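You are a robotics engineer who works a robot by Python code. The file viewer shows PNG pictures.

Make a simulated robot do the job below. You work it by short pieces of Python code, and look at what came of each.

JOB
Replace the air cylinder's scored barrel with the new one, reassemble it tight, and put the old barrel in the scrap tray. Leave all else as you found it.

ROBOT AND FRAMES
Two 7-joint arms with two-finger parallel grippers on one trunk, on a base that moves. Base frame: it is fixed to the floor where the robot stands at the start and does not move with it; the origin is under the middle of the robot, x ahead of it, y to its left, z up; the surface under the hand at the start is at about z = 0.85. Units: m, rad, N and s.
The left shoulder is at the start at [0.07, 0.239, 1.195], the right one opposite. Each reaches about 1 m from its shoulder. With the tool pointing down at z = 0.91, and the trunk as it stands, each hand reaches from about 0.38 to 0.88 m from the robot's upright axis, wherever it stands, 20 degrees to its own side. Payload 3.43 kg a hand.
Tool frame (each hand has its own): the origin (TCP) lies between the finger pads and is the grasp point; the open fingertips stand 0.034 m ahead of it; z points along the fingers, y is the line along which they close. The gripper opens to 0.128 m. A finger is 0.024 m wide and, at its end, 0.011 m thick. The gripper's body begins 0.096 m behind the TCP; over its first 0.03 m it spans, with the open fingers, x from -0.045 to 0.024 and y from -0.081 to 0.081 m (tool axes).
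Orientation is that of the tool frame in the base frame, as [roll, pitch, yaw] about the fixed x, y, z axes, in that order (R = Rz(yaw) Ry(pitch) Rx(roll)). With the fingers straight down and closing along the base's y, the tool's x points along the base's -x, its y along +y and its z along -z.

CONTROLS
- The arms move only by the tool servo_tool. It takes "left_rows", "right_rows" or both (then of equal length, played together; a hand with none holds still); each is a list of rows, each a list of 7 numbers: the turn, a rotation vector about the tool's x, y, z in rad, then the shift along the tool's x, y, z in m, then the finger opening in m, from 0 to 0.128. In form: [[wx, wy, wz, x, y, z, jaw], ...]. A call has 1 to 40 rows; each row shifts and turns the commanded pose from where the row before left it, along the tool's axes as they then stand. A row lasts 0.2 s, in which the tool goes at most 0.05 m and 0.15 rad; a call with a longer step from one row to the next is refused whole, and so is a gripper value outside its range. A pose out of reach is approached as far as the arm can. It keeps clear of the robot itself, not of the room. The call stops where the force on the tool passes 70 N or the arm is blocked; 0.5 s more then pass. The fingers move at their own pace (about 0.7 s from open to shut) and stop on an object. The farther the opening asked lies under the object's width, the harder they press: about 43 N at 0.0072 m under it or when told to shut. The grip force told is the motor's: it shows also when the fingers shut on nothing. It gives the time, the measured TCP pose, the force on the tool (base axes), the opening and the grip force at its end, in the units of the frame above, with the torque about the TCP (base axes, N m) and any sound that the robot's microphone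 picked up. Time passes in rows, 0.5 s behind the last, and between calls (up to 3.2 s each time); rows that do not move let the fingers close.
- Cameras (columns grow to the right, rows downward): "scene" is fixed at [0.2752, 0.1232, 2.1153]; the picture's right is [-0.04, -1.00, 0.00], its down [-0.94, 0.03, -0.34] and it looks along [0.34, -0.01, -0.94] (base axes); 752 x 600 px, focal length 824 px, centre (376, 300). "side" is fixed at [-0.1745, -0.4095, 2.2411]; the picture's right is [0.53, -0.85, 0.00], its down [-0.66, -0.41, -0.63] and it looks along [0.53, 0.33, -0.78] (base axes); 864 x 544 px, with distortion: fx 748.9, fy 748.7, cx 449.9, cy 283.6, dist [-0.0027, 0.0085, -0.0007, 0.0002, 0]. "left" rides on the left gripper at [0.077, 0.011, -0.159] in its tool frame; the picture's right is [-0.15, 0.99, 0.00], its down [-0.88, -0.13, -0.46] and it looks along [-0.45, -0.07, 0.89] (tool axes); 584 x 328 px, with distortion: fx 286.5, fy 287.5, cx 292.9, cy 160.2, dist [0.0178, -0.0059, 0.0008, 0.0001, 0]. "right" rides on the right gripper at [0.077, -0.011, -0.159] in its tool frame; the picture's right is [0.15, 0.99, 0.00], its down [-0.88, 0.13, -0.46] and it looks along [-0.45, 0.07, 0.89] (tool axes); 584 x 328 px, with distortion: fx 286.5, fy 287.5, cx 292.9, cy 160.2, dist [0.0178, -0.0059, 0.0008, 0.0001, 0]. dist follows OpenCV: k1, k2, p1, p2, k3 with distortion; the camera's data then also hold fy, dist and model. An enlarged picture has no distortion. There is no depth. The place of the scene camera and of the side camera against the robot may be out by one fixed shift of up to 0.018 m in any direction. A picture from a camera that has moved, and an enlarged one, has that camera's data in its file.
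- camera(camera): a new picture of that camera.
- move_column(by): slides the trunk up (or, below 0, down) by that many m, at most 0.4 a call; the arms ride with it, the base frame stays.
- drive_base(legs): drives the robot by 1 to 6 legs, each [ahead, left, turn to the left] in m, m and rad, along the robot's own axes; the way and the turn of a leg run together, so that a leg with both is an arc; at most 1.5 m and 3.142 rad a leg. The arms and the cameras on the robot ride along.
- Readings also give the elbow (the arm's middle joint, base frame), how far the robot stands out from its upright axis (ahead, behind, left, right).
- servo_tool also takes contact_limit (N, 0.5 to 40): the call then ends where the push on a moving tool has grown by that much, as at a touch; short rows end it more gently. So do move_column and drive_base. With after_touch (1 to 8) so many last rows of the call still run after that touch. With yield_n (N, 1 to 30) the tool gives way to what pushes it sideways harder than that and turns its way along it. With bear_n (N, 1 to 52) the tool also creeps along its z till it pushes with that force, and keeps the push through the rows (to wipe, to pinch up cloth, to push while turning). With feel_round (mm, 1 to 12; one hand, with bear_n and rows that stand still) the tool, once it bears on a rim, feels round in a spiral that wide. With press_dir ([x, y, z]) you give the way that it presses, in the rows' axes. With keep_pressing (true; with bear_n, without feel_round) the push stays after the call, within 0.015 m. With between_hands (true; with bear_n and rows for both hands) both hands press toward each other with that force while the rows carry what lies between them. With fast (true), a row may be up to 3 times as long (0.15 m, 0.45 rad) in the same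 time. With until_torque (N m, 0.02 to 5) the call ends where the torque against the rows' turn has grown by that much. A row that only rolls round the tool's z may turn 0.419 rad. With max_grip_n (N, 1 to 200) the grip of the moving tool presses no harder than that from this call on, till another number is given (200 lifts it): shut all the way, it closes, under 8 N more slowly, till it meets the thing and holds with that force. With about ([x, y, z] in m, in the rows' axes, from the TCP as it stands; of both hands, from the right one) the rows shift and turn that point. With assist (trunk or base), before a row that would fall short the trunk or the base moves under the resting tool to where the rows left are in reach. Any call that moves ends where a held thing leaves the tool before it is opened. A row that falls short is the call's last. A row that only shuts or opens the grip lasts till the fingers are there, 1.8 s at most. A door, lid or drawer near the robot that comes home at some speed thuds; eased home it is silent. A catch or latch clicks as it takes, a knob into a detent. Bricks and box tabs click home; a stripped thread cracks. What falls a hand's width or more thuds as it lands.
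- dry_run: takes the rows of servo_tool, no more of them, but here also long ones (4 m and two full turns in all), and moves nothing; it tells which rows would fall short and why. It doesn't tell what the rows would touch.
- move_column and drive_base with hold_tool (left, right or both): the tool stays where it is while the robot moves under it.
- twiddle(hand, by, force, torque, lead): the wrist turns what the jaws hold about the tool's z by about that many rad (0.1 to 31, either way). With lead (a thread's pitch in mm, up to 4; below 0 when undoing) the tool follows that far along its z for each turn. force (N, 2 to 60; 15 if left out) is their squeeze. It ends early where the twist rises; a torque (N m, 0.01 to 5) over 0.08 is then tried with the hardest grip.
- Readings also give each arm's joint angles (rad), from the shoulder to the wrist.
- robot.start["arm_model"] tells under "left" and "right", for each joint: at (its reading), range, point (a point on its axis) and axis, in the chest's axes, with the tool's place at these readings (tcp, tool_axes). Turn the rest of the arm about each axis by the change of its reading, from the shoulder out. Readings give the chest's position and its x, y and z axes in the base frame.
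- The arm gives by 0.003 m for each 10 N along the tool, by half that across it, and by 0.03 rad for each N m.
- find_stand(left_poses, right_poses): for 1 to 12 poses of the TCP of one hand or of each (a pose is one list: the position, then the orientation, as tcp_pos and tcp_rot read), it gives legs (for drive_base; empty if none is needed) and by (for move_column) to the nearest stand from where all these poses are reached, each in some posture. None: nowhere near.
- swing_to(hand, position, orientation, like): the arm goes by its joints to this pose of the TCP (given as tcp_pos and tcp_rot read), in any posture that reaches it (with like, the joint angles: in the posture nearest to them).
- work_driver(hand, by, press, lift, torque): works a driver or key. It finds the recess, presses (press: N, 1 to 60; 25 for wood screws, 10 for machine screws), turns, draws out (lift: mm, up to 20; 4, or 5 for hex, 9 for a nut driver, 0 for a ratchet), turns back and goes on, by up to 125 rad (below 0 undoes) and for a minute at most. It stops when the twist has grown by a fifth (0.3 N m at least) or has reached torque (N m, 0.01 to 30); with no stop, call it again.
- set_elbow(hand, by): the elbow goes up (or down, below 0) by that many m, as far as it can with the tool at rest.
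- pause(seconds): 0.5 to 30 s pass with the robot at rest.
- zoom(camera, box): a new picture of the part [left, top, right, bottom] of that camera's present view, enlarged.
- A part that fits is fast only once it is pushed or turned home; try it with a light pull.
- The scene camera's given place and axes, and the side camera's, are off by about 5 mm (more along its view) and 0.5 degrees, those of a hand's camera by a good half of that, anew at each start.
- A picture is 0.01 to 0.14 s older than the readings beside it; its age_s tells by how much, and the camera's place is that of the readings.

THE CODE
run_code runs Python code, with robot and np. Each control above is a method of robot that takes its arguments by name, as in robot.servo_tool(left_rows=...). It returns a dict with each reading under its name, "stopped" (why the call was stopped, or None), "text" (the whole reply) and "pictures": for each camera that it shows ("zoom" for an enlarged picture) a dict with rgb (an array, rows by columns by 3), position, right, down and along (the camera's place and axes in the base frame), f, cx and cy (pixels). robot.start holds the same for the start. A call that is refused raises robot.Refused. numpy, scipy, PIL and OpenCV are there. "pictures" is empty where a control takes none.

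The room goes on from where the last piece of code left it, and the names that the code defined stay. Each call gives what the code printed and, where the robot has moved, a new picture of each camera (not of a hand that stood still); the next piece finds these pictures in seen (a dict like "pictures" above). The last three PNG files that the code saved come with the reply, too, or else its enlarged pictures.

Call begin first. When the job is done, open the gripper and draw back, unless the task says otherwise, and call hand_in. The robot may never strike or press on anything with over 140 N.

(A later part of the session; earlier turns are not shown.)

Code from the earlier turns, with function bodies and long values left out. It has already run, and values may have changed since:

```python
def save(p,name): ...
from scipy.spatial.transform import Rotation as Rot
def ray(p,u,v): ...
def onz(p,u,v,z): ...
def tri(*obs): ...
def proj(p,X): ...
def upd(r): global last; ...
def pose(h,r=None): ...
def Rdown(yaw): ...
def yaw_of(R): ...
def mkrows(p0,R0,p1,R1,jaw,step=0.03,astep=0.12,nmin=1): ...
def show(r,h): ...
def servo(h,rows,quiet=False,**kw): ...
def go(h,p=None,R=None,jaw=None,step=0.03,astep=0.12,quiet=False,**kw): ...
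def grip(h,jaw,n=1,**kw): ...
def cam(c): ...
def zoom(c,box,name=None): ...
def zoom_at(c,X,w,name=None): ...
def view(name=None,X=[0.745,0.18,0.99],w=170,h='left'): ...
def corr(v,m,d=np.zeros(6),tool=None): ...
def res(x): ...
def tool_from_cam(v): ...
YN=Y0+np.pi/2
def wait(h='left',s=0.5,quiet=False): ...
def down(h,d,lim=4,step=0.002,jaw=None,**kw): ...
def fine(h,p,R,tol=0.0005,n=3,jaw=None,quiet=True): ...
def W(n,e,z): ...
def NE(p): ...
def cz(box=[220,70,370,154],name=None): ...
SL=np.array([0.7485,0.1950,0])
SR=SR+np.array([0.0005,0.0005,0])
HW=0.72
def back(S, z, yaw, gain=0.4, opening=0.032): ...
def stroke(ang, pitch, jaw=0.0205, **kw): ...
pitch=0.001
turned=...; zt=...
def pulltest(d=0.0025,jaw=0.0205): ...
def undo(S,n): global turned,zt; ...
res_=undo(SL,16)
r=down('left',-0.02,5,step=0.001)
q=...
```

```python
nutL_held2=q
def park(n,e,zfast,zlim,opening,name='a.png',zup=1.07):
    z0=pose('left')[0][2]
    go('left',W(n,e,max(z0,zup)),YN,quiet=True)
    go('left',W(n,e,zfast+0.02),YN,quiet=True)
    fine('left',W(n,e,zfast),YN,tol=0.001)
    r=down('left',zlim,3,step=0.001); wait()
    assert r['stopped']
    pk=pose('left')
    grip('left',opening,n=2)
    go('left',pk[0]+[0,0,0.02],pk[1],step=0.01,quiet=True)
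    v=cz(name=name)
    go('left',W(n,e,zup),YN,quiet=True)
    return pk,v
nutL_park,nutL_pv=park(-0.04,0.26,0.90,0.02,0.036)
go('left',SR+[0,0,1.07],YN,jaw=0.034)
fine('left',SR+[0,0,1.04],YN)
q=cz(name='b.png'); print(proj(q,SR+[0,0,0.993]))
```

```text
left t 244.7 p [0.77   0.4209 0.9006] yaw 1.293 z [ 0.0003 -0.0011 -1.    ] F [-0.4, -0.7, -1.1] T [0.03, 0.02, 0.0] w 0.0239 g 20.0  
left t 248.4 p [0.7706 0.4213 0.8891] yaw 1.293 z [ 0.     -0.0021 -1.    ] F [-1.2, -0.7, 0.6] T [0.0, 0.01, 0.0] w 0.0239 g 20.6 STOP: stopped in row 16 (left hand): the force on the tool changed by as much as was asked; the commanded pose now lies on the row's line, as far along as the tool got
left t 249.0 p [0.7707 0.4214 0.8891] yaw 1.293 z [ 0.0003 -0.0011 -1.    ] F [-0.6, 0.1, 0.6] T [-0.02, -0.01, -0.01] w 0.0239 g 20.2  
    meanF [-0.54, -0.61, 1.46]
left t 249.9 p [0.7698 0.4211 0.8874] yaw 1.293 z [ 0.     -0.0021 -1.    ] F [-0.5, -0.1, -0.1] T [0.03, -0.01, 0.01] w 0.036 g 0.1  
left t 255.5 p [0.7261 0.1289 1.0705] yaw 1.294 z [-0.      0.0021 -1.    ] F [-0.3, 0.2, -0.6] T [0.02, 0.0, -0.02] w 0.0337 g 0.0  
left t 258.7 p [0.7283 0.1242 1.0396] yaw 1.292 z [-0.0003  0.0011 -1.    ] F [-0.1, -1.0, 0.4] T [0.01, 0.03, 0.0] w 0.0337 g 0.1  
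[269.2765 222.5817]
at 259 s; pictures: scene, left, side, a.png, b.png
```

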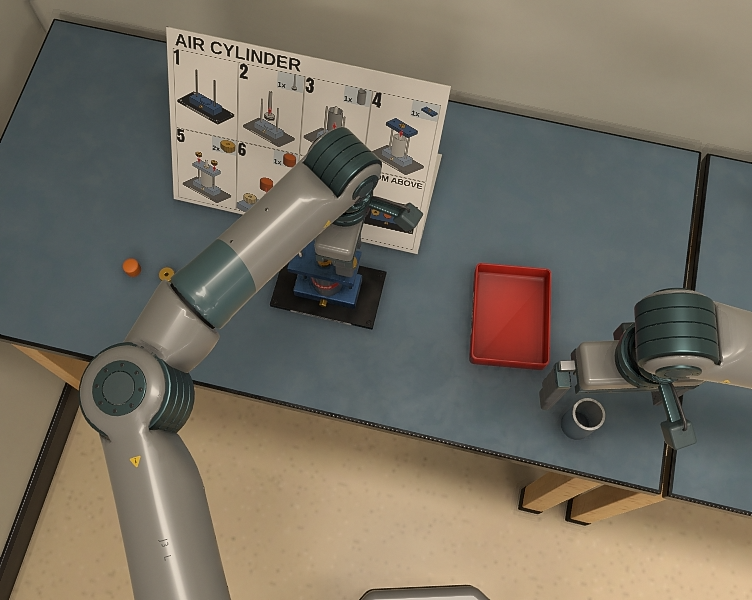

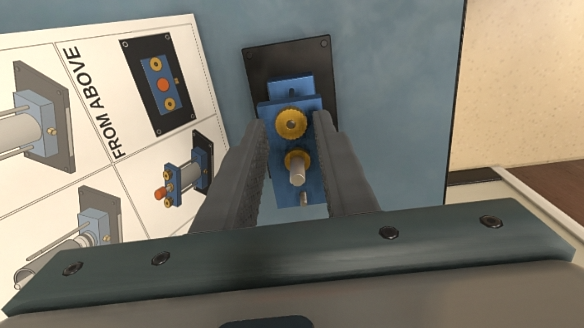

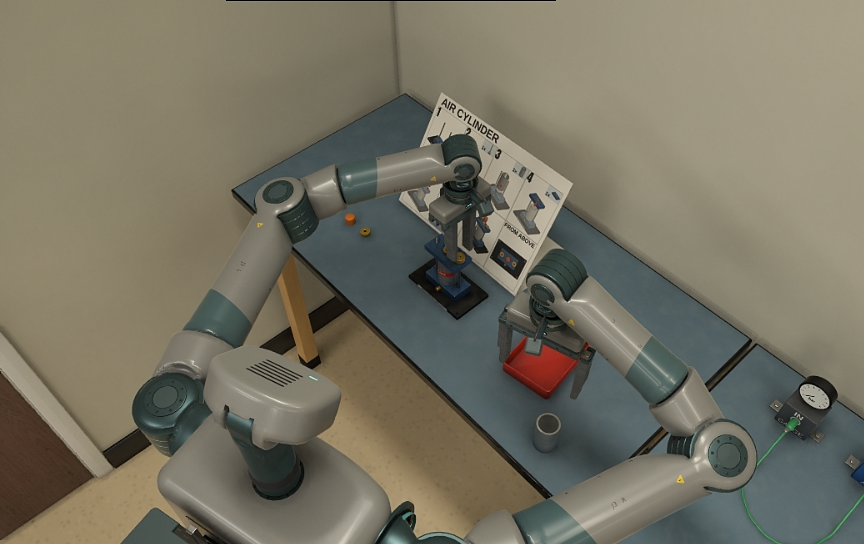

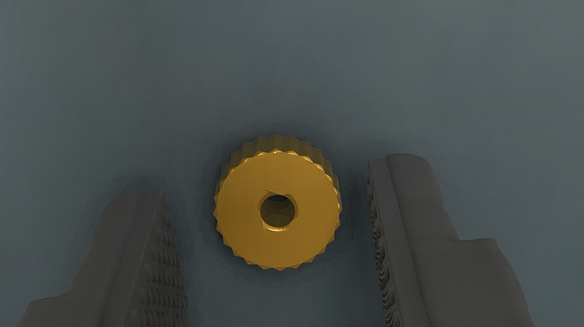

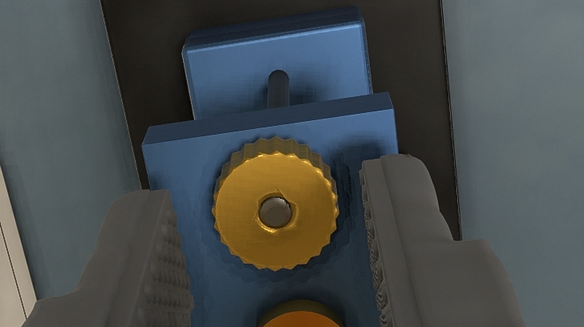

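```python
X=onz(q,275,212,0.9935); p,R=q['tool']; print(X,p,R.T@(X-p), pose('left')[0], SR)
X2=pose('left')[0]+(X-p); print(X2)
SR=np.r_[(SR[:2]*0.4+X[:2]*0.3+X2[:2]*0.3),0]; print(SR,np.linalg.norm(SL-SR))
go('left',SR+[0,0,1.025],YN,quiet=True)
fine('left',SR+[0,0,1.0155],YN-0.6,jaw=0.033)
q=cz([250,108,330,168],name='a.png')
grip('left',0.0,max_grip_n=200); wait()
for i in range(4): r=servo('left',[[0,0,-0.025,0,0,0,0.0]])
for i in range(6): r=servo('left',[[0,0,-0.1,0,0,0,0.0]]*2)
q=cz([250,108,330,168],name='b.png')
```

```text
[0.7261 0.1226 0.9935] [0.726  0.1234 1.0388] [ 0.0006 -0.0003  0.0453] [0.7283 0.1242 1.0396] [0.7281 0.1243 0.    ]
[0.7284 0.1234 0.9943]
[0.7276 0.1235 0.    ] 0.07445737980623664
left t 264.1 p [0.7279 0.1236 1.0152] yaw 0.690 z [ 0.0033  0.0007 -1.    ] F [-0.3, 0.6, -0.9] T [0.01, 0.0, -0.01] w 0.0337 g 0.0  
left t 264.7 p [0.7278 0.1234 1.0152] yaw 0.690 z [ 0.0033  0.0007 -1.    ] F [2.4, -1.4, 0.5] T [-0.05, 0.02, 0.0] w 0.023 g 43.2  
left t 265.2 p [0.7278 0.1234 1.0152] yaw 0.690 z [ 0.0033  0.0007 -1.    ] F [2.0, -2.0, -0.1] T [-0.02, -0.05, -0.01] w 0.023 g 42.9  
    meanF [2.26, -1.72, 0.52]
left t 265.8 p [0.7278 0.1234 1.0152] yaw 0.704 z [-0.0004  0.0005 -1.    ] F [2.4, -1.9, -0.1] T [-0.01, -0.01, -0.26] w 0.023 g 43.1  
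left t 266.4 p [0.7278 0.1233 1.0152] yaw 0.735 z [ 0.0019  0.0009 -1.    ] F [2.6, -1.5, 0.8] T [0.01, -0.03, -0.29] w 0.023 g 43.2  
left t 267.1 p [0.7278 0.1233 1.0152] yaw 0.762 z [ 0.0025  0.0002 -1.    ] F [3.1, -2.0, 0.0] T [-0.06, -0.06, -0.25] w 0.023 g 43.3  
left t 267.7 p [0.7278 0.1233 1.0152] yaw 0.777 z [ 0.0018 -0.0018 -1.    ] F [2.2, -2.7, 0.9] T [-0.08, -0.02, -0.26] w 0.023 g 42.9  
left t 268.7 p [0.728  0.1232 1.0153] yaw 0.989 z [ 0.0022 -0.0014 -1.    ] F [3.0, -4.6, 0.5] T [-0.01, -0.03, -0.17] w 0.023 g 43.0  
left t 269.7 p [0.7273 0.1233 1.0147] yaw 1.186 z [ 0.0024 -0.001  -1.    ] F [2.8, -1.4, -0.9] T [0.0, -0.1, -0.05] w 0.023 g 43.0  
left t 270.6 p [0.7275 0.1233 1.0147] yaw 1.391 z [ 0.004  -0.0038 -1.    ] F [3.7, -1.4, -0.9] T [-0.05, -0.08, -0.03] w 0.023 g 43.3  
left t 271.6 p [0.7277 0.1233 1.0148] yaw 1.591 z [ 0.0046 -0.0019 -1.    ] F [3.2, -3.2, -2.4] T [-0.01, -0.11, -0.03] w 0.023 g 43.0  
left t 272.5 p [0.7286 0.1232 1.016 ] yaw 1.789 z [ 0.0042 -0.0022 -1.    ] F [2.9, -2.6, -1.4] T [-0.03, -0.12, -0.01] w 0.023 g 43.0  
left t 273.4 p [0.7287 0.1232 1.0161] yaw 1.995 z [ 0.001  -0.0007 -1.    ] F [5.5, -1.8, 0.4] T [-0.01, -0.26, -0.04] w 0.023 g 42.9
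at 273 s; pictures: scene, left, side, a.png, b.png
```

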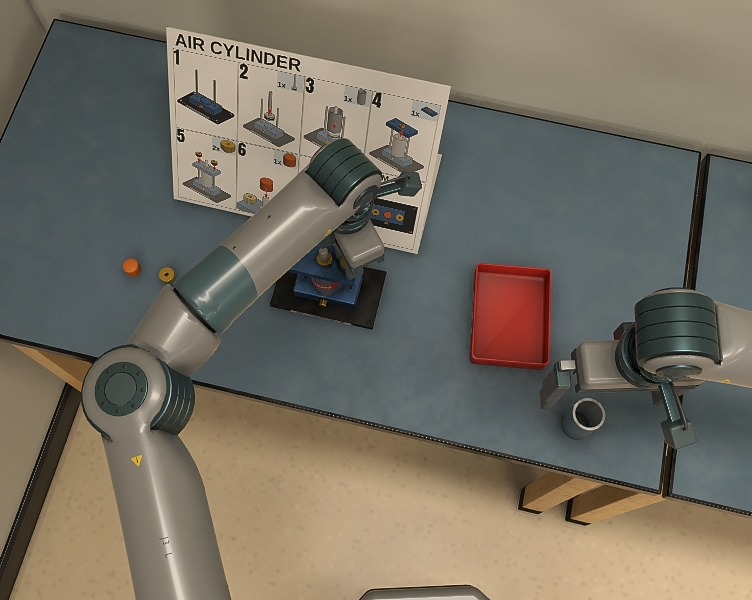

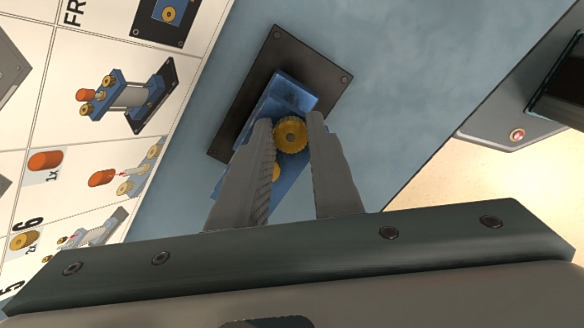

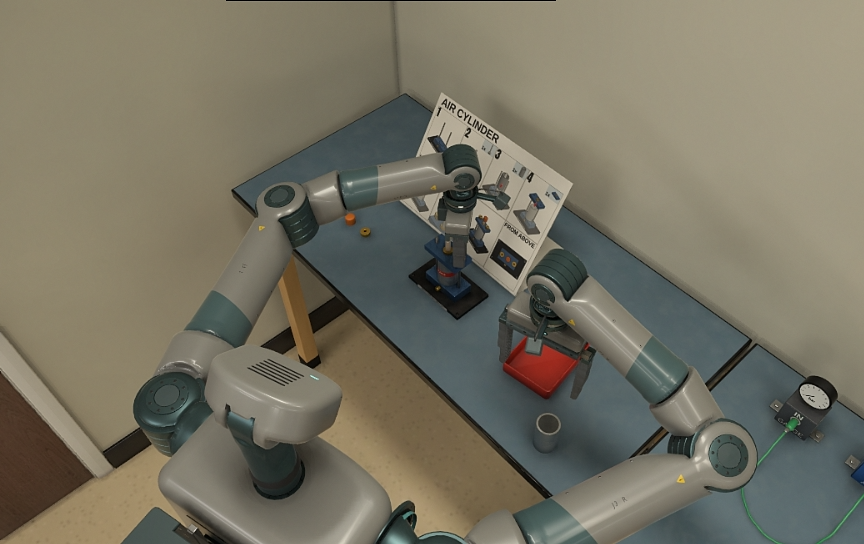

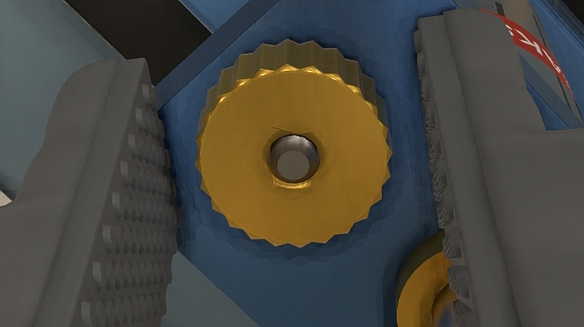

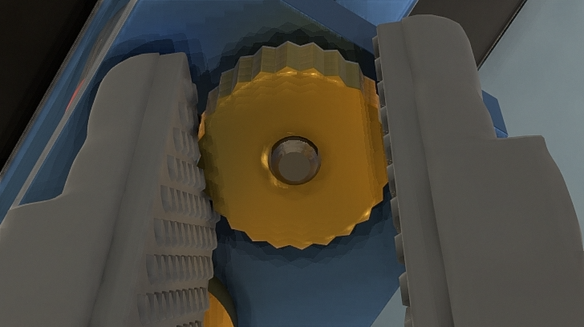

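```python
SR=np.array([0.7281,0.1233,0])
turned=1.3; zt=1.0155
res_=undo(SR,22); print(res_,turned,zt)
nutR_held=cz([250,108,330,168],name='a.png')
if res_=='free':
    nutR_off=pose('left')
    r=down('left',-0.02,5,step=0.001)
    if not r['stopped']:
        go('left',SR+[0,0,1.065],YN)
        q=cz(name='b.png')
zoom_at('side',[0.748,0.177,1.02],144,'c.png');
```

```text
p [0.729  0.1227 1.0166] yaw 2.02 F [2.9, -1.58, 2.02] Tz -0.01 w 0.0239 g 20.8  
p [0.7292 0.1248 1.0159] yaw 2.01 F [-1.26, 1.53, -0.15] Tz -0.02 w 0.0237 g 21.0  
p [0.7282 0.1236 1.0177] yaw 2.01 F [-0.47, -0.45, -0.15] Tz -0.02 w 0.0236 g 16.4  
p [0.7278 0.1234 1.0169] yaw 2.01 F [0.75, 0.51, 0.08] Tz -0.01 w 0.0238 g 20.8  
p [0.7282 0.1246 1.0159] yaw 2.01 F [1.77, 1.15, 0.34] Tz -0.04 w 0.0241 g 20.9  
p [0.7275 0.1247 1.0172] yaw 2.02 F [2.47, 0.7, -1.55] Tz -0.03 w 0.024 g 17.0  
p [0.7281 0.1244 1.0178] yaw 2.01 F [0.46, 4.52, 0.8] Tz 0.0 w 0.0235 g 16.3  
p [0.7278 0.1241 1.0186] yaw 2.02 F [1.89, -1.77, -0.03] Tz -0.03 w 0.0239 g 20.5  
p [0.7269 0.1243 1.0185] yaw 2.01 F [0.13, 2.98, 0.61] Tz -0.03 w 0.0237 g 21.0  
p [0.7282 0.1235 1.0189] yaw 2.01 F [1.78, 1.33, 0.56] Tz -0.04 w 0.024 g 21.0  
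p [0.7272 0.1238 1.019 ] yaw 2.01 F [-1.47, 1.16, 0.31] Tz 0.0 w 0.0235 g 16.3  
p [0.7291 0.1239 1.0168] yaw 2.02 F [2.46, 1.22, 0.07] Tz -0.02 w 0.0239 g 21.0  
     pull -3.54 1.0168
p [0.729  0.1231 1.0189] yaw 2.02 F [2.12, 1.07, 0.63] Tz -0.03 w 0.0242 g 20.9  
     pull -4.84 1.0189
p [0.7282 0.1227 1.0206] yaw 2.01 F [-1.1, 2.92, 2.58] Tz -0.06 w 0.0236 g 16.8  
     pull -2.56 1.0206
p [0.7283 0.1229 1.0191] yaw 2.02 F [4.21, -0.93, 0.81] Tz -0.04 w 0.0234 g 16.4  
     pull -4.35 1.0191
p [0.7275 0.1225 1.0206] yaw 2.01 F [2.33, 2.47, 0.8] Tz -0.04 w 0.0237 g 20.2  
     pull -2.69 1.0207
p [0.7285 0.1229 1.0195] yaw 2.01 F [-0.37, 1.4, 0.64] Tz -0.01 w 0.0237 g 21.0  
     pull -0.61 1.021
free 25.780000000000005 1.0193962279166013
left t 367.9 p [0.7281 0.1227 1.0425] yaw 2.011 z [ 0.0023  0.0011 -1.    ] F [-0.3, 0.1, 0.2] T [-0.03, -0.01, 0.0] w 0.0237 g 21.3  
left t 369.7 p [0.7271 0.1248 1.0644] yaw 1.297 z [-0.0003  0.0011 -1.    ] F [0.6, 0.6, -0.3] T [0.01, -0.04, 0.02] w 0.0237 g 21.1
at 370 s; pictures: scene, left, side, a.png, b.png, c.png
```

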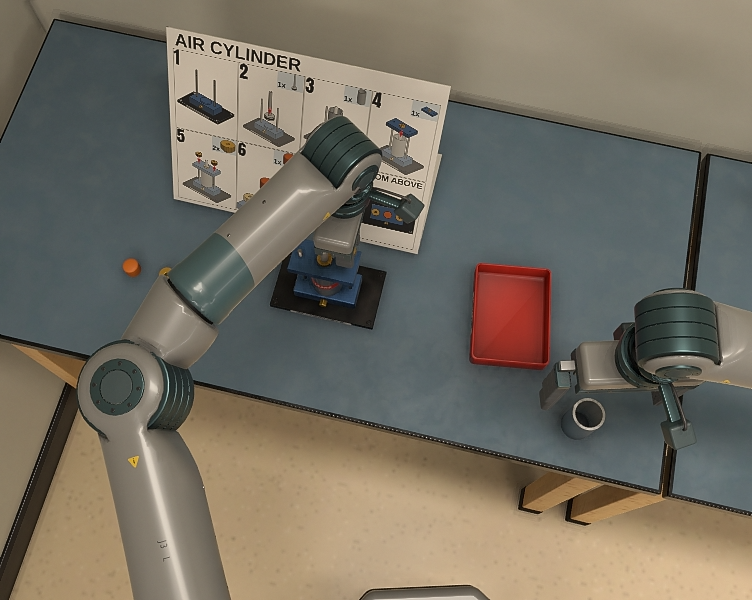

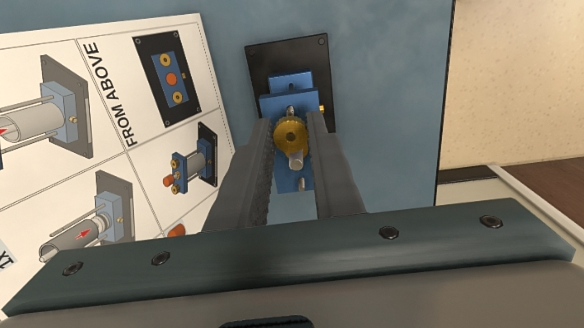

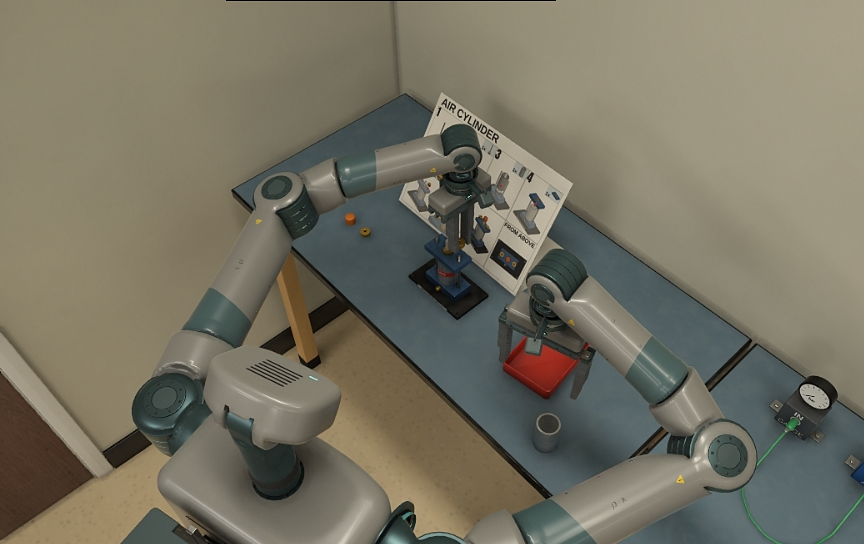

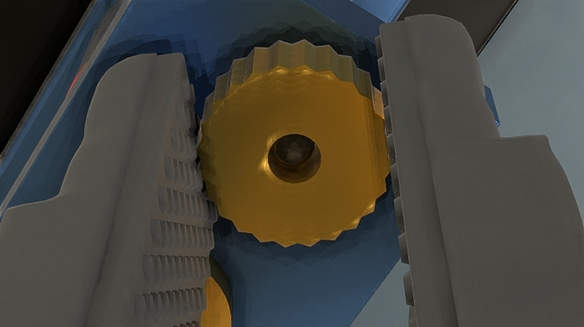

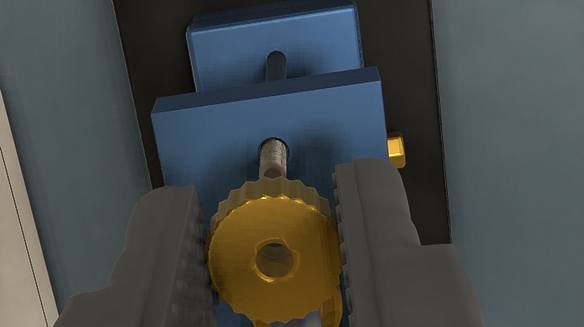

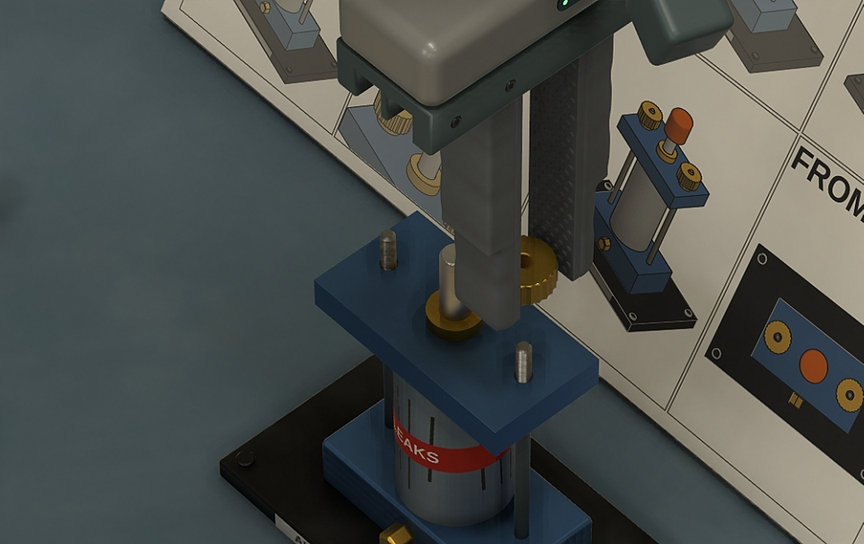

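```python
nutR_held2=q
go('left',SR+[0,0,1.09],YN,quiet=True)
nutR_park,nutR_pv=park(-0.04,0.20,0.90,0.02,0.036,zup=1.09)
C=(SL+SR)/2; e=SL-SR; print(C,np.arctan2(-e[0],e[1]))
go('left',C+[0,0,1.08],YN,jaw=0.07)
fine('left',C+[0,0,1.06],YN)
BOX=[200,40,400,152]
plate_top_view=cz([190,50,400,168],name='b.png')
fine('left',C+[0,0,1.0005],YN)
q=cz([190,70,400,188],name='c.png')
```

```text
left t 379.4 p [0.7546 0.3626 0.8992] yaw 1.295 z [ 0.0017 -0.0036 -1.    ] F [-0.8, -0.7, -0.8] T [0.0, -0.01, 0.0] w 0.0237 g 20.4  
left t 382.6 p [0.7542 0.3626 0.8877] yaw 1.295 z [ 0.0013 -0.0014 -1.    ] F [1.2, -0.3, 0.3] T [-0.02, 0.04, 0.0] w 0.0237 g 20.8 STOP: stopped in row 14 (left hand): the force on the tool changed by as much as was asked; the commanded pose now lies on the row's line, as far along as the tool got
left t 383.1 p [0.7542 0.3625 0.8877] yaw 1.295 z [ 0.0015 -0.0004 -1.    ] F [-0.1, 0.4, 1.8] T [0.02, 0.06, 0.03] w 0.0237 g 21.1  
    meanF [-0.3, -0.11, 0.96]
left t 383.9 p [0.7546 0.3623 0.8874] yaw 1.295 z [ 0.0015 -0.0004 -1.    ] F [0.0, -0.1, 0.1] T [-0.01, 0.02, 0.01] w 0.0359 g 0.0  
[0.7383 0.1592 0.    ] -0.27719407626043335
left t 389.1 p [0.7386 0.1579 1.0787] yaw 1.295 z [ 0.0006 -0.0002 -1.    ] F [0.4, -0.6, -0.6] T [-0.01, 0.04, 0.0] w 0.07 g 0.0  
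left t 392.7 p [0.7376 0.1586 1.0597] yaw 1.289 z [-0.0028 -0.0002 -1.    ] F [-0.2, 1.2, -0.4] T [0.01, 0.01, 0.0] w 0.07 g 0.1  
left t 398.5 p [0.7371 0.1593 0.9998] yaw 1.295 z [ 0.004   0.0009 -1.    ] F [-0.3, -0.1, 0.1] T [-0.02, 0.01, 0.01] w 0.07 g 0.0
at 399 s; pictures: scene, left, side, a.png, b.png, c.png
```

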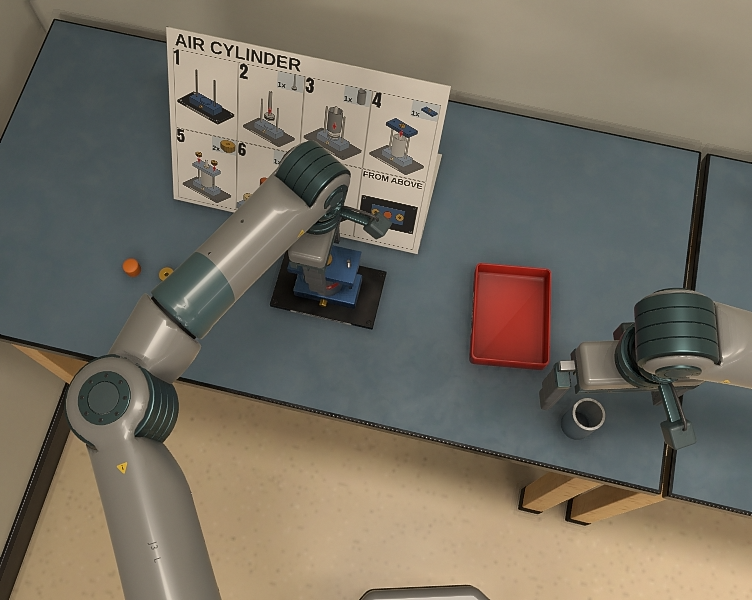

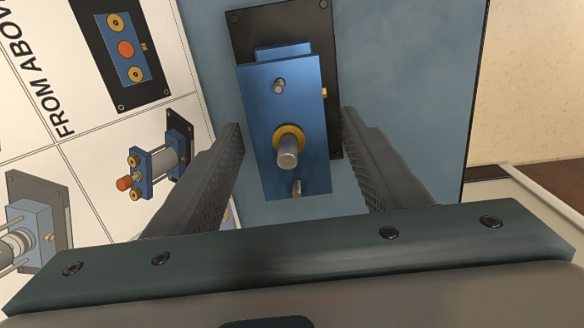

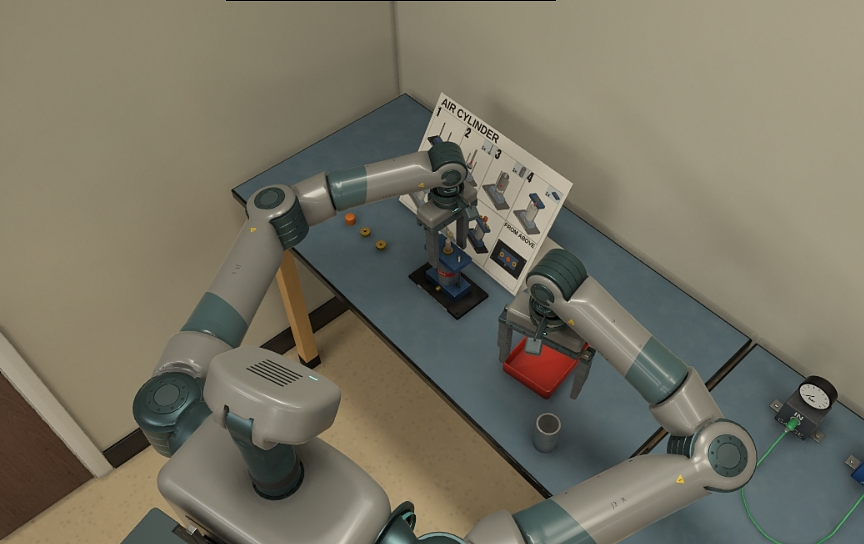

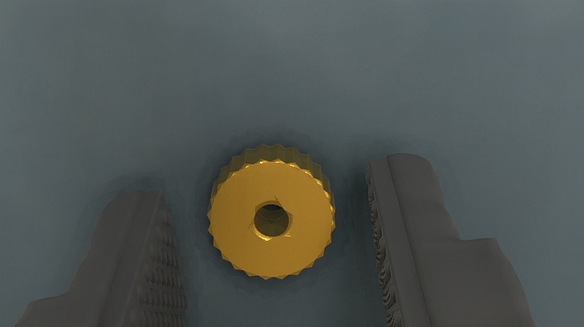

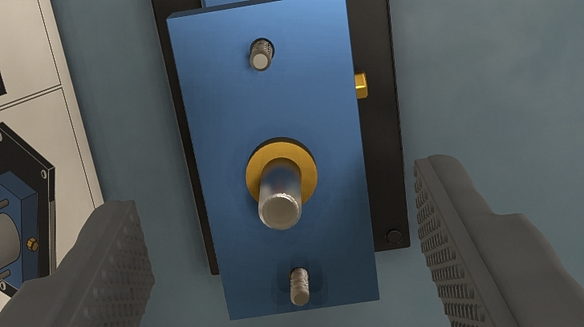

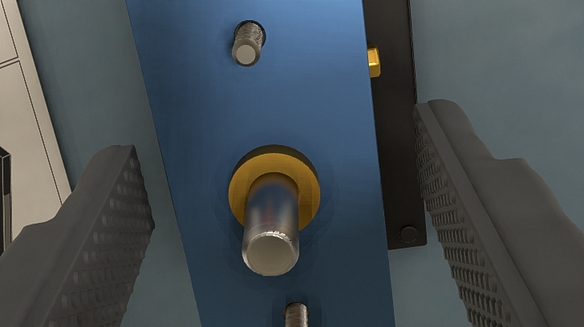

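```python
grip('left',0.0,max_grip_n=25); wait(s=1)
plate_grip=pose('left'); PB=[190,0,400,200]
plate_refs=[]
def ref(lst,box=PB):
    v=cz(box); v['meas']=pose('left'); lst.append(v); return v
ref(plate_refs)
for i in range(7):
    r=down('left',-0.008,8,step=0.001); ref(plate_refs)
    if r['stopped']: break
save(plate_refs[0],'a.png'); save(plate_refs[-1],'b.png')
zoom_at('side',[0.748,0.177,0.99],144,'c.png');
```

```text
left t 399.7 p [0.7388 0.1595 0.9994] yaw 1.295 z [ 0.004   0.0009 -1.    ] F [0.9, -1.4, 0.5] T [-0.03, 0.01, -0.02] w 0.0519 g 25.2  
left t 400.7 p [0.7385 0.1594 0.9995] yaw 1.296 z [ 0.005   0.0007 -1.    ] F [1.2, 0.0, 0.7] T [-0.04, -0.03, 0.0] w 0.0516 g 24.4  
    meanF [1.18, -0.17, 0.4]
left t 402.6 p [0.7384 0.1599 1.0081] yaw 1.297 z [ 0.0069  0.0001 -1.    ] F [2.1, -2.0, -2.7] T [-0.04, -0.09, 0.11] w 0.0516 g 25.0  
left t 404.6 p [0.738  0.1606 1.0145] yaw 1.297 z [ 0.0063 -0.0018 -1.    ] F [4.6, -5.0, -4.0] T [-0.04, -0.13, 0.09] w 0.0516 g 25.2  
left t 406.5 p [0.7375 0.1607 1.022 ] yaw 1.296 z [ 0.0073 -0.0021 -1.    ] F [5.0, -2.0, -4.2] T [-0.07, -0.12, 0.07] w 0.0516 g 25.3  
left t 408.8 p [0.7381 0.1612 1.0317] yaw 1.296 z [ 0.0013 -0.0014 -1.    ] F [0.3, -0.5, -2.3] T [-0.04, 0.0, -0.01] w 0.0516 g 25.1  
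left t 410.9 p [0.7369 0.1613 1.0407] yaw 1.296 z [ 0.0032 -0.0019 -1.    ] F [-0.2, 0.1, -2.1] T [0.05, 0.01, 0.03] w 0.0516 g 24.8  
left t 412.9 p [0.7363 0.1601 1.0482] yaw 1.293 z [ 0.0028  0.0002 -1.    ] F [0.4, -0.2, -1.4] T [0.0, 0.0, 0.03] w 0.0516 g 25.1  
left t 415.0 p [0.7365 0.1617 1.0569] yaw 1.293 z [ 0.0008  0.0008 -1.    ] F [0.9, 0.1, -2.0] T [-0.04, -0.02, -0.02] w 0.0516 g 24.8
at 415 s; pictures: scene, left, side, a.png, b.png, c.png
```

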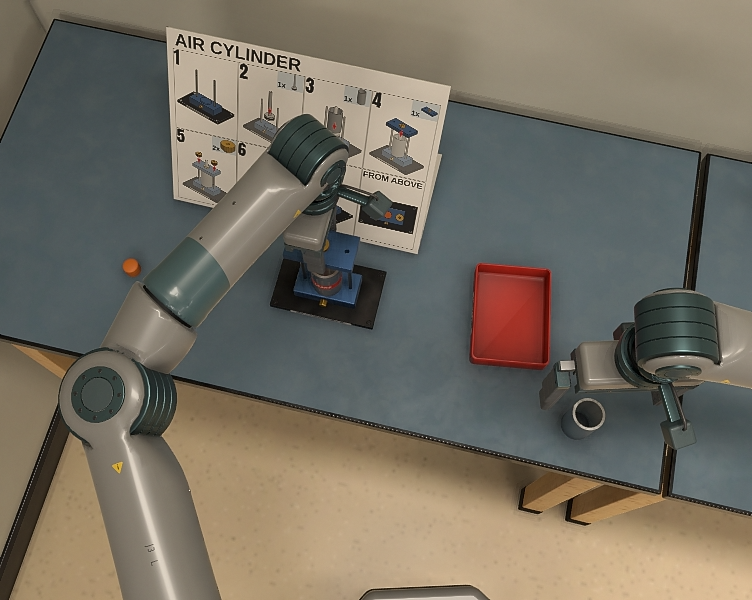

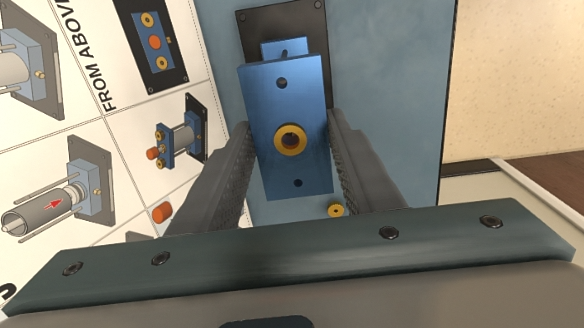

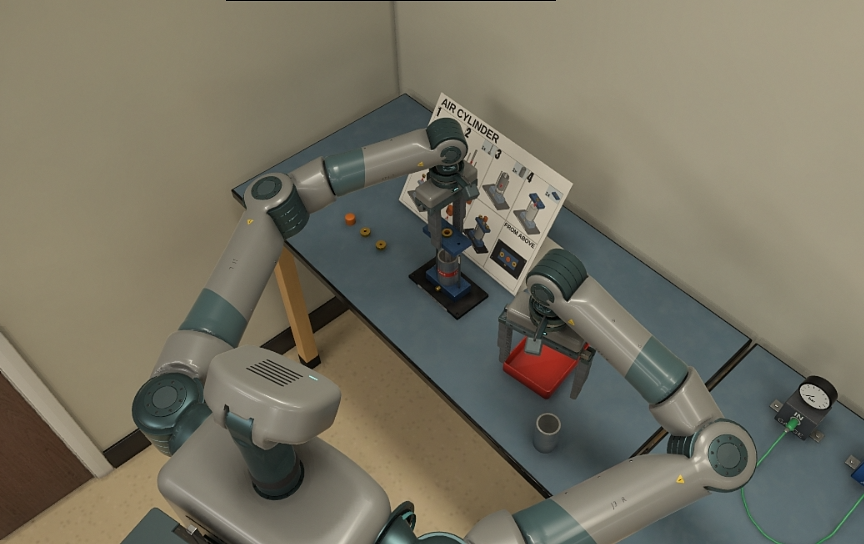

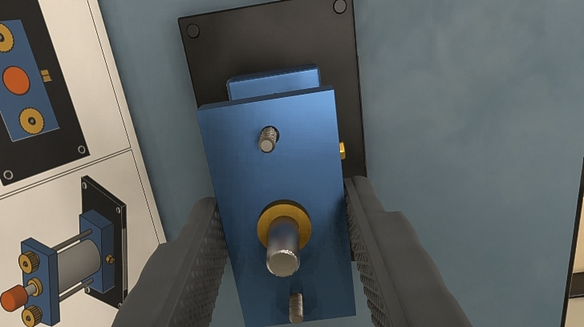

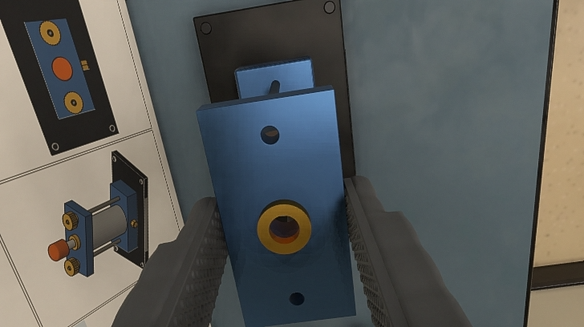

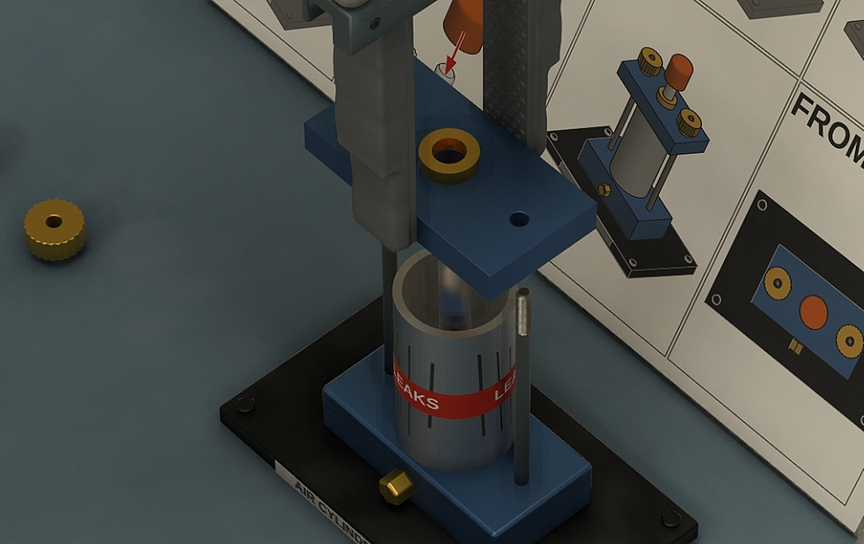

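```python
r=down('left',-0.025,5,step=0.002); ref(plate_refs)
zoom_at('side',[0.748,0.177,0.99],144,'c.png')
plate_park,plate_pv=park(-0.125,0.22,0.90,0.025,0.07,zup=1.085)
zoom_at('side',[0.748,0.177,0.97],144,'b.png');
```

```text
left t 418.0 p [0.7368 0.1614 1.081 ] yaw 1.296 z [ 0.0008  0.0008 -1.    ] F [0.3, 0.1, -1.2] T [-0.02, 0.0, 0.01] w 0.0516 g 25.1  
left t 425.3 p [0.6782 0.4056 0.9012] yaw 1.296 z [-0.0055 -0.0026 -1.    ] F [-0.7, 0.1, -1.7] T [-0.01, 0.0, 0.02] w 0.0516 g 25.0  
left t 428.4 p [0.678  0.406  0.8895] yaw 1.293 z [-0.0052 -0.0016 -1.    ] F [-0.9, -0.6, -1.4] T [0.01, 0.02, -0.01] w 0.0516 g 25.0 STOP: stopped in row 13 (left hand): the force on the tool changed by as much as was asked; the commanded pose now lies on the row's line, as far along as the tool got
left t 428.9 p [0.6781 0.4063 0.8895] yaw 1.293 z [-0.0052 -0.0016 -1.    ] F [0.6, -1.3, -1.5] T [-0.01, -0.03, -0.02] w 0.0516 g 25.1  
    meanF [-0.27, -0.34, -1.61]
left t 429.6 p [0.6762 0.4064 0.8907] yaw 1.296 z [ 0.002  -0.0026 -1.    ] F [0.4, -0.2, 1.0] T [-0.02, 0.0, -0.03] w 0.0698 g 0.1
at 433 s; pictures: scene, left, side, c.png, a.png, b.png
```

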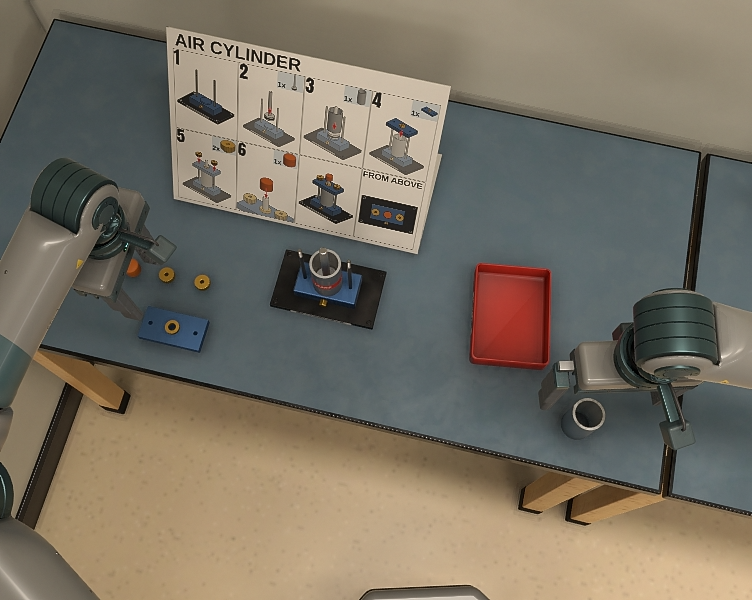

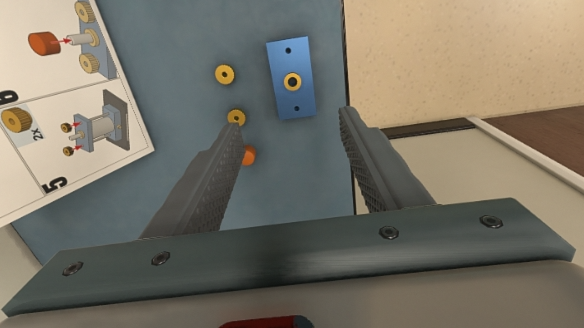

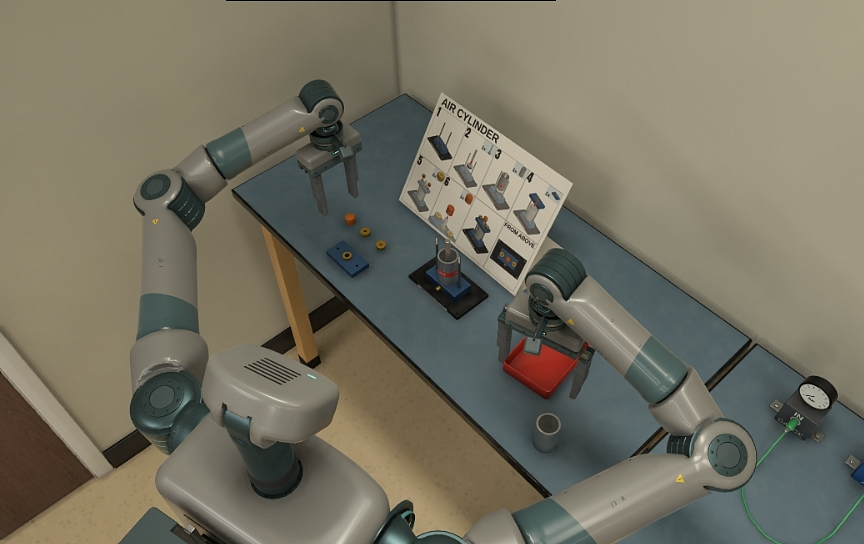

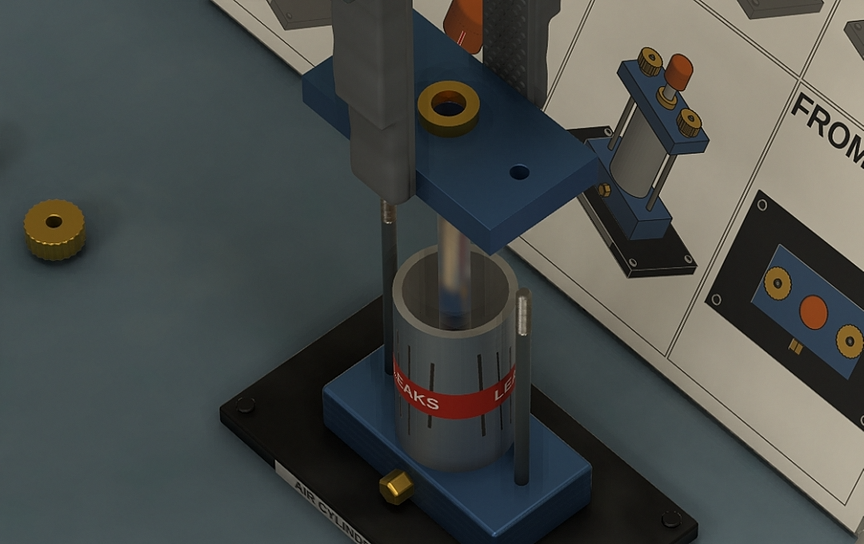

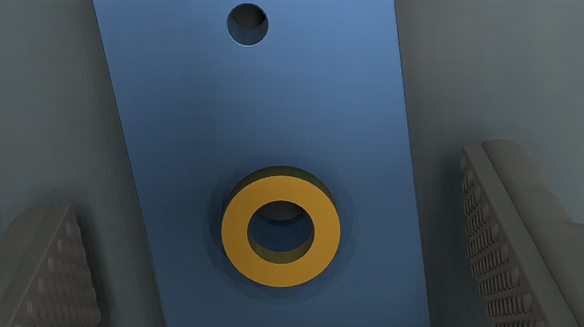

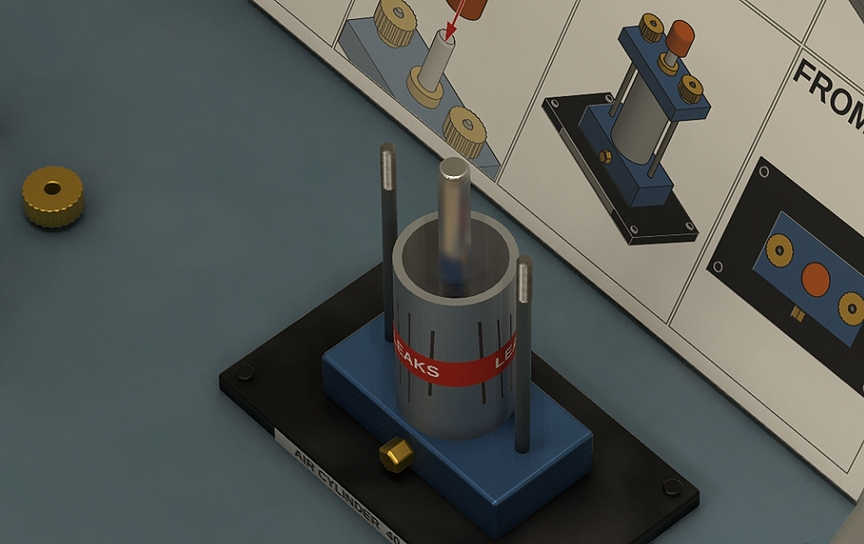

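```python
go('left',C+[0,0,1.085],YN,quiet=True)
fine('left',C+[0,0,1.06],YN)
bar_top_view=cz([190,20,400,168],name='a.png')
fine('left',C+[0,0,0.972],YN)
q=cz([190,60,400,200],name='b.png')
zoom_at('side',[0.748,0.177,0.97],144,'c.png');
```

```text
left t 438.4 p [0.7385 0.1596 1.0592] yaw 1.296 z [ 0.0041 -0.0022 -1.    ] F [-0.6, -0.2, 0.5] T [0.0, 0.03, 0.0] w 0.0698 g 0.0  
left t 443.2 p [0.7377 0.1597 0.9726] yaw 1.294 z [ 0.0015 -0.0004 -1.    ] F [0.3, 0.0, -0.6] T [0.0, 0.01, -0.01] w 0.0698 g 0.0
at 443 s; pictures: scene, left, side, a.png, b.png, c.png
```

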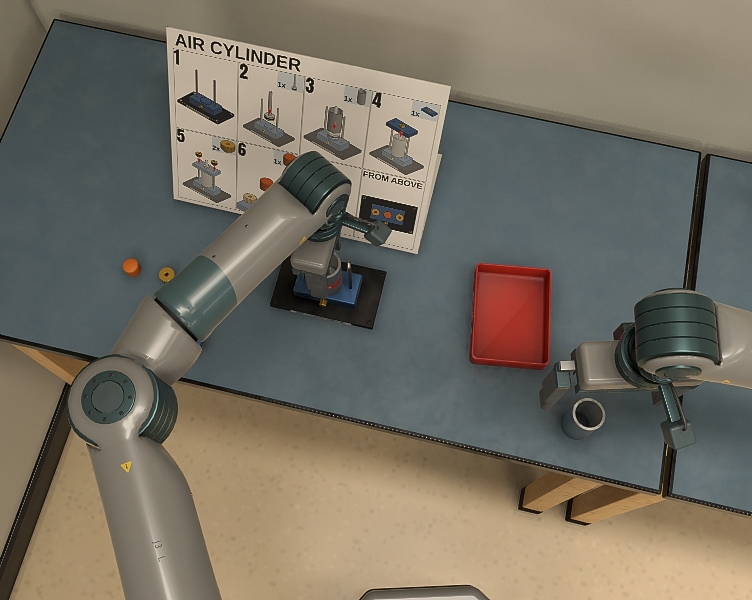

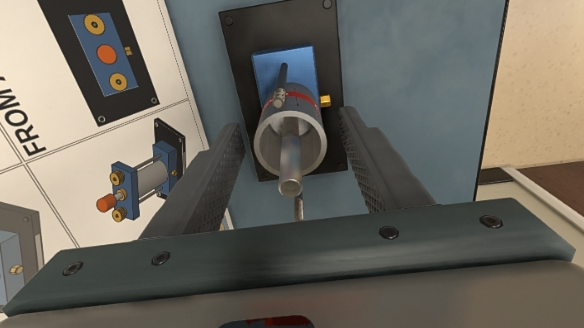

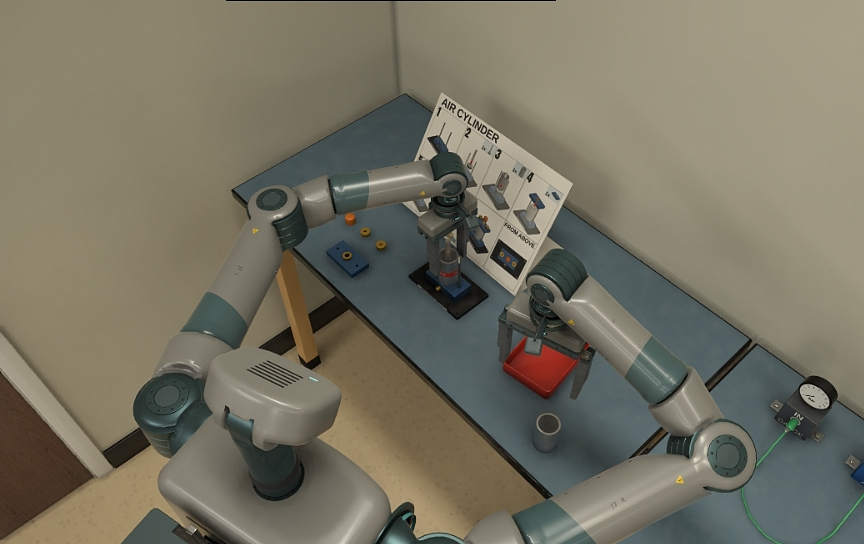

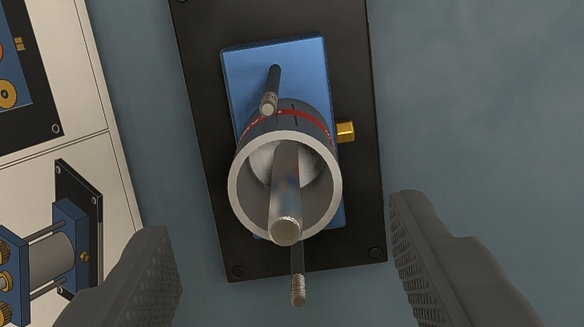

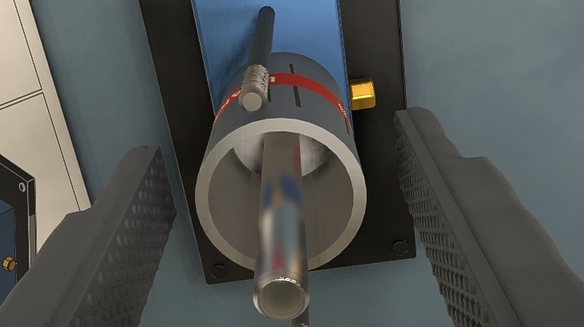

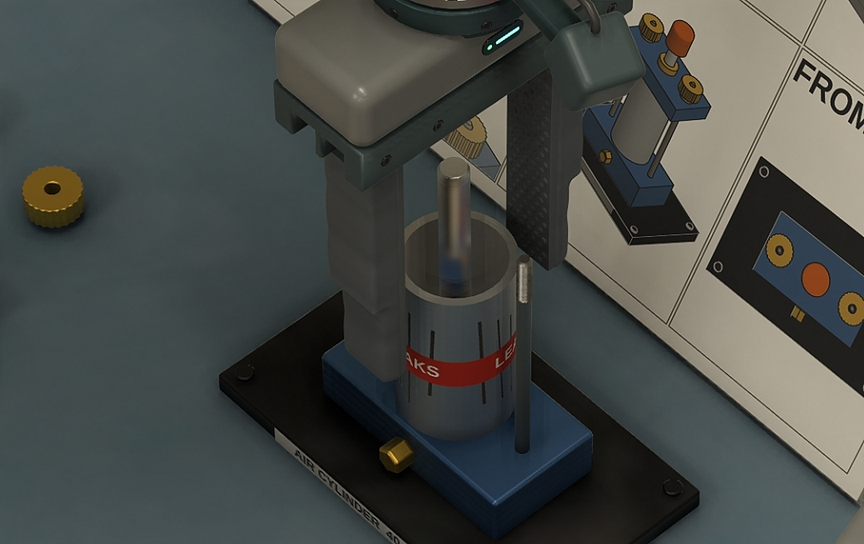

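```python
grip('left',0.0,max_grip_n=25); wait(s=1)
bar_grip=pose('left'); bar_refs=[]
ref(bar_refs)
for i in range(5):
    r=down('left',-0.006,8,step=0.001); ref(bar_refs)
    if r['stopped']: break
save(bar_refs[0],'a.png'); save(bar_refs[-1],'b.png')
zoom_at('side',[0.748,0.177,0.97],144,'c.png');
```

```text
left t 444.4 p [0.7395 0.1597 0.9727] yaw 1.295 z [-0.0047  0.0003 -1.    ] F [-0.7, 0.1, 0.6] T [0.02, 0.03, 0.01] w 0.0462 g 24.4  
left t 445.4 p [0.7396 0.1597 0.9727] yaw 1.295 z [-0.0066  0.0008 -1.    ] F [-0.4, 0.3, -0.4] T [0.01, 0.04, -0.01] w 0.0463 g 24.3  
    meanF [-0.73, -0.21, 0.39]
left t 447.0 p [0.7395 0.1603 0.9777] yaw 1.295 z [-0.0041  0.0022 -1.    ] F [0.0, 0.0, -0.1] T [0.04, 0.02, 0.01] w 0.0463 g 24.5  
left t 448.7 p [0.7392 0.1594 0.9844] yaw 1.295 z [-0.0061  0.0028 -1.    ] F [-0.2, 0.7, -1.4] T [0.01, 0.01, 0.0] w 0.0463 g 24.4  
left t 450.3 p [0.7392 0.1587 0.99  ] yaw 1.295 z [-0.0061  0.0028 -1.    ] F [0.7, 0.6, -0.8] T [0.0, -0.01, -0.01] w 0.0463 g 25.0  
left t 451.9 p [0.7387 0.1597 0.9974] yaw 1.295 z [-0.0041  0.0022 -1.    ] F [-0.6, 0.2, -1.5] T [-0.04, 0.04, 0.03] w 0.0463 g 24.8  
left t 453.6 p [0.7386 0.1597 1.0027] yaw 1.295 z [-0.0041  0.0022 -1.    ] F [-0.2, 0.8, -0.9] T [0.02, 0.04, 0.02] w 0.0463 g 24.7
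at 454 s; pictures: scene, left, side, a.png, b.png, c.png
```

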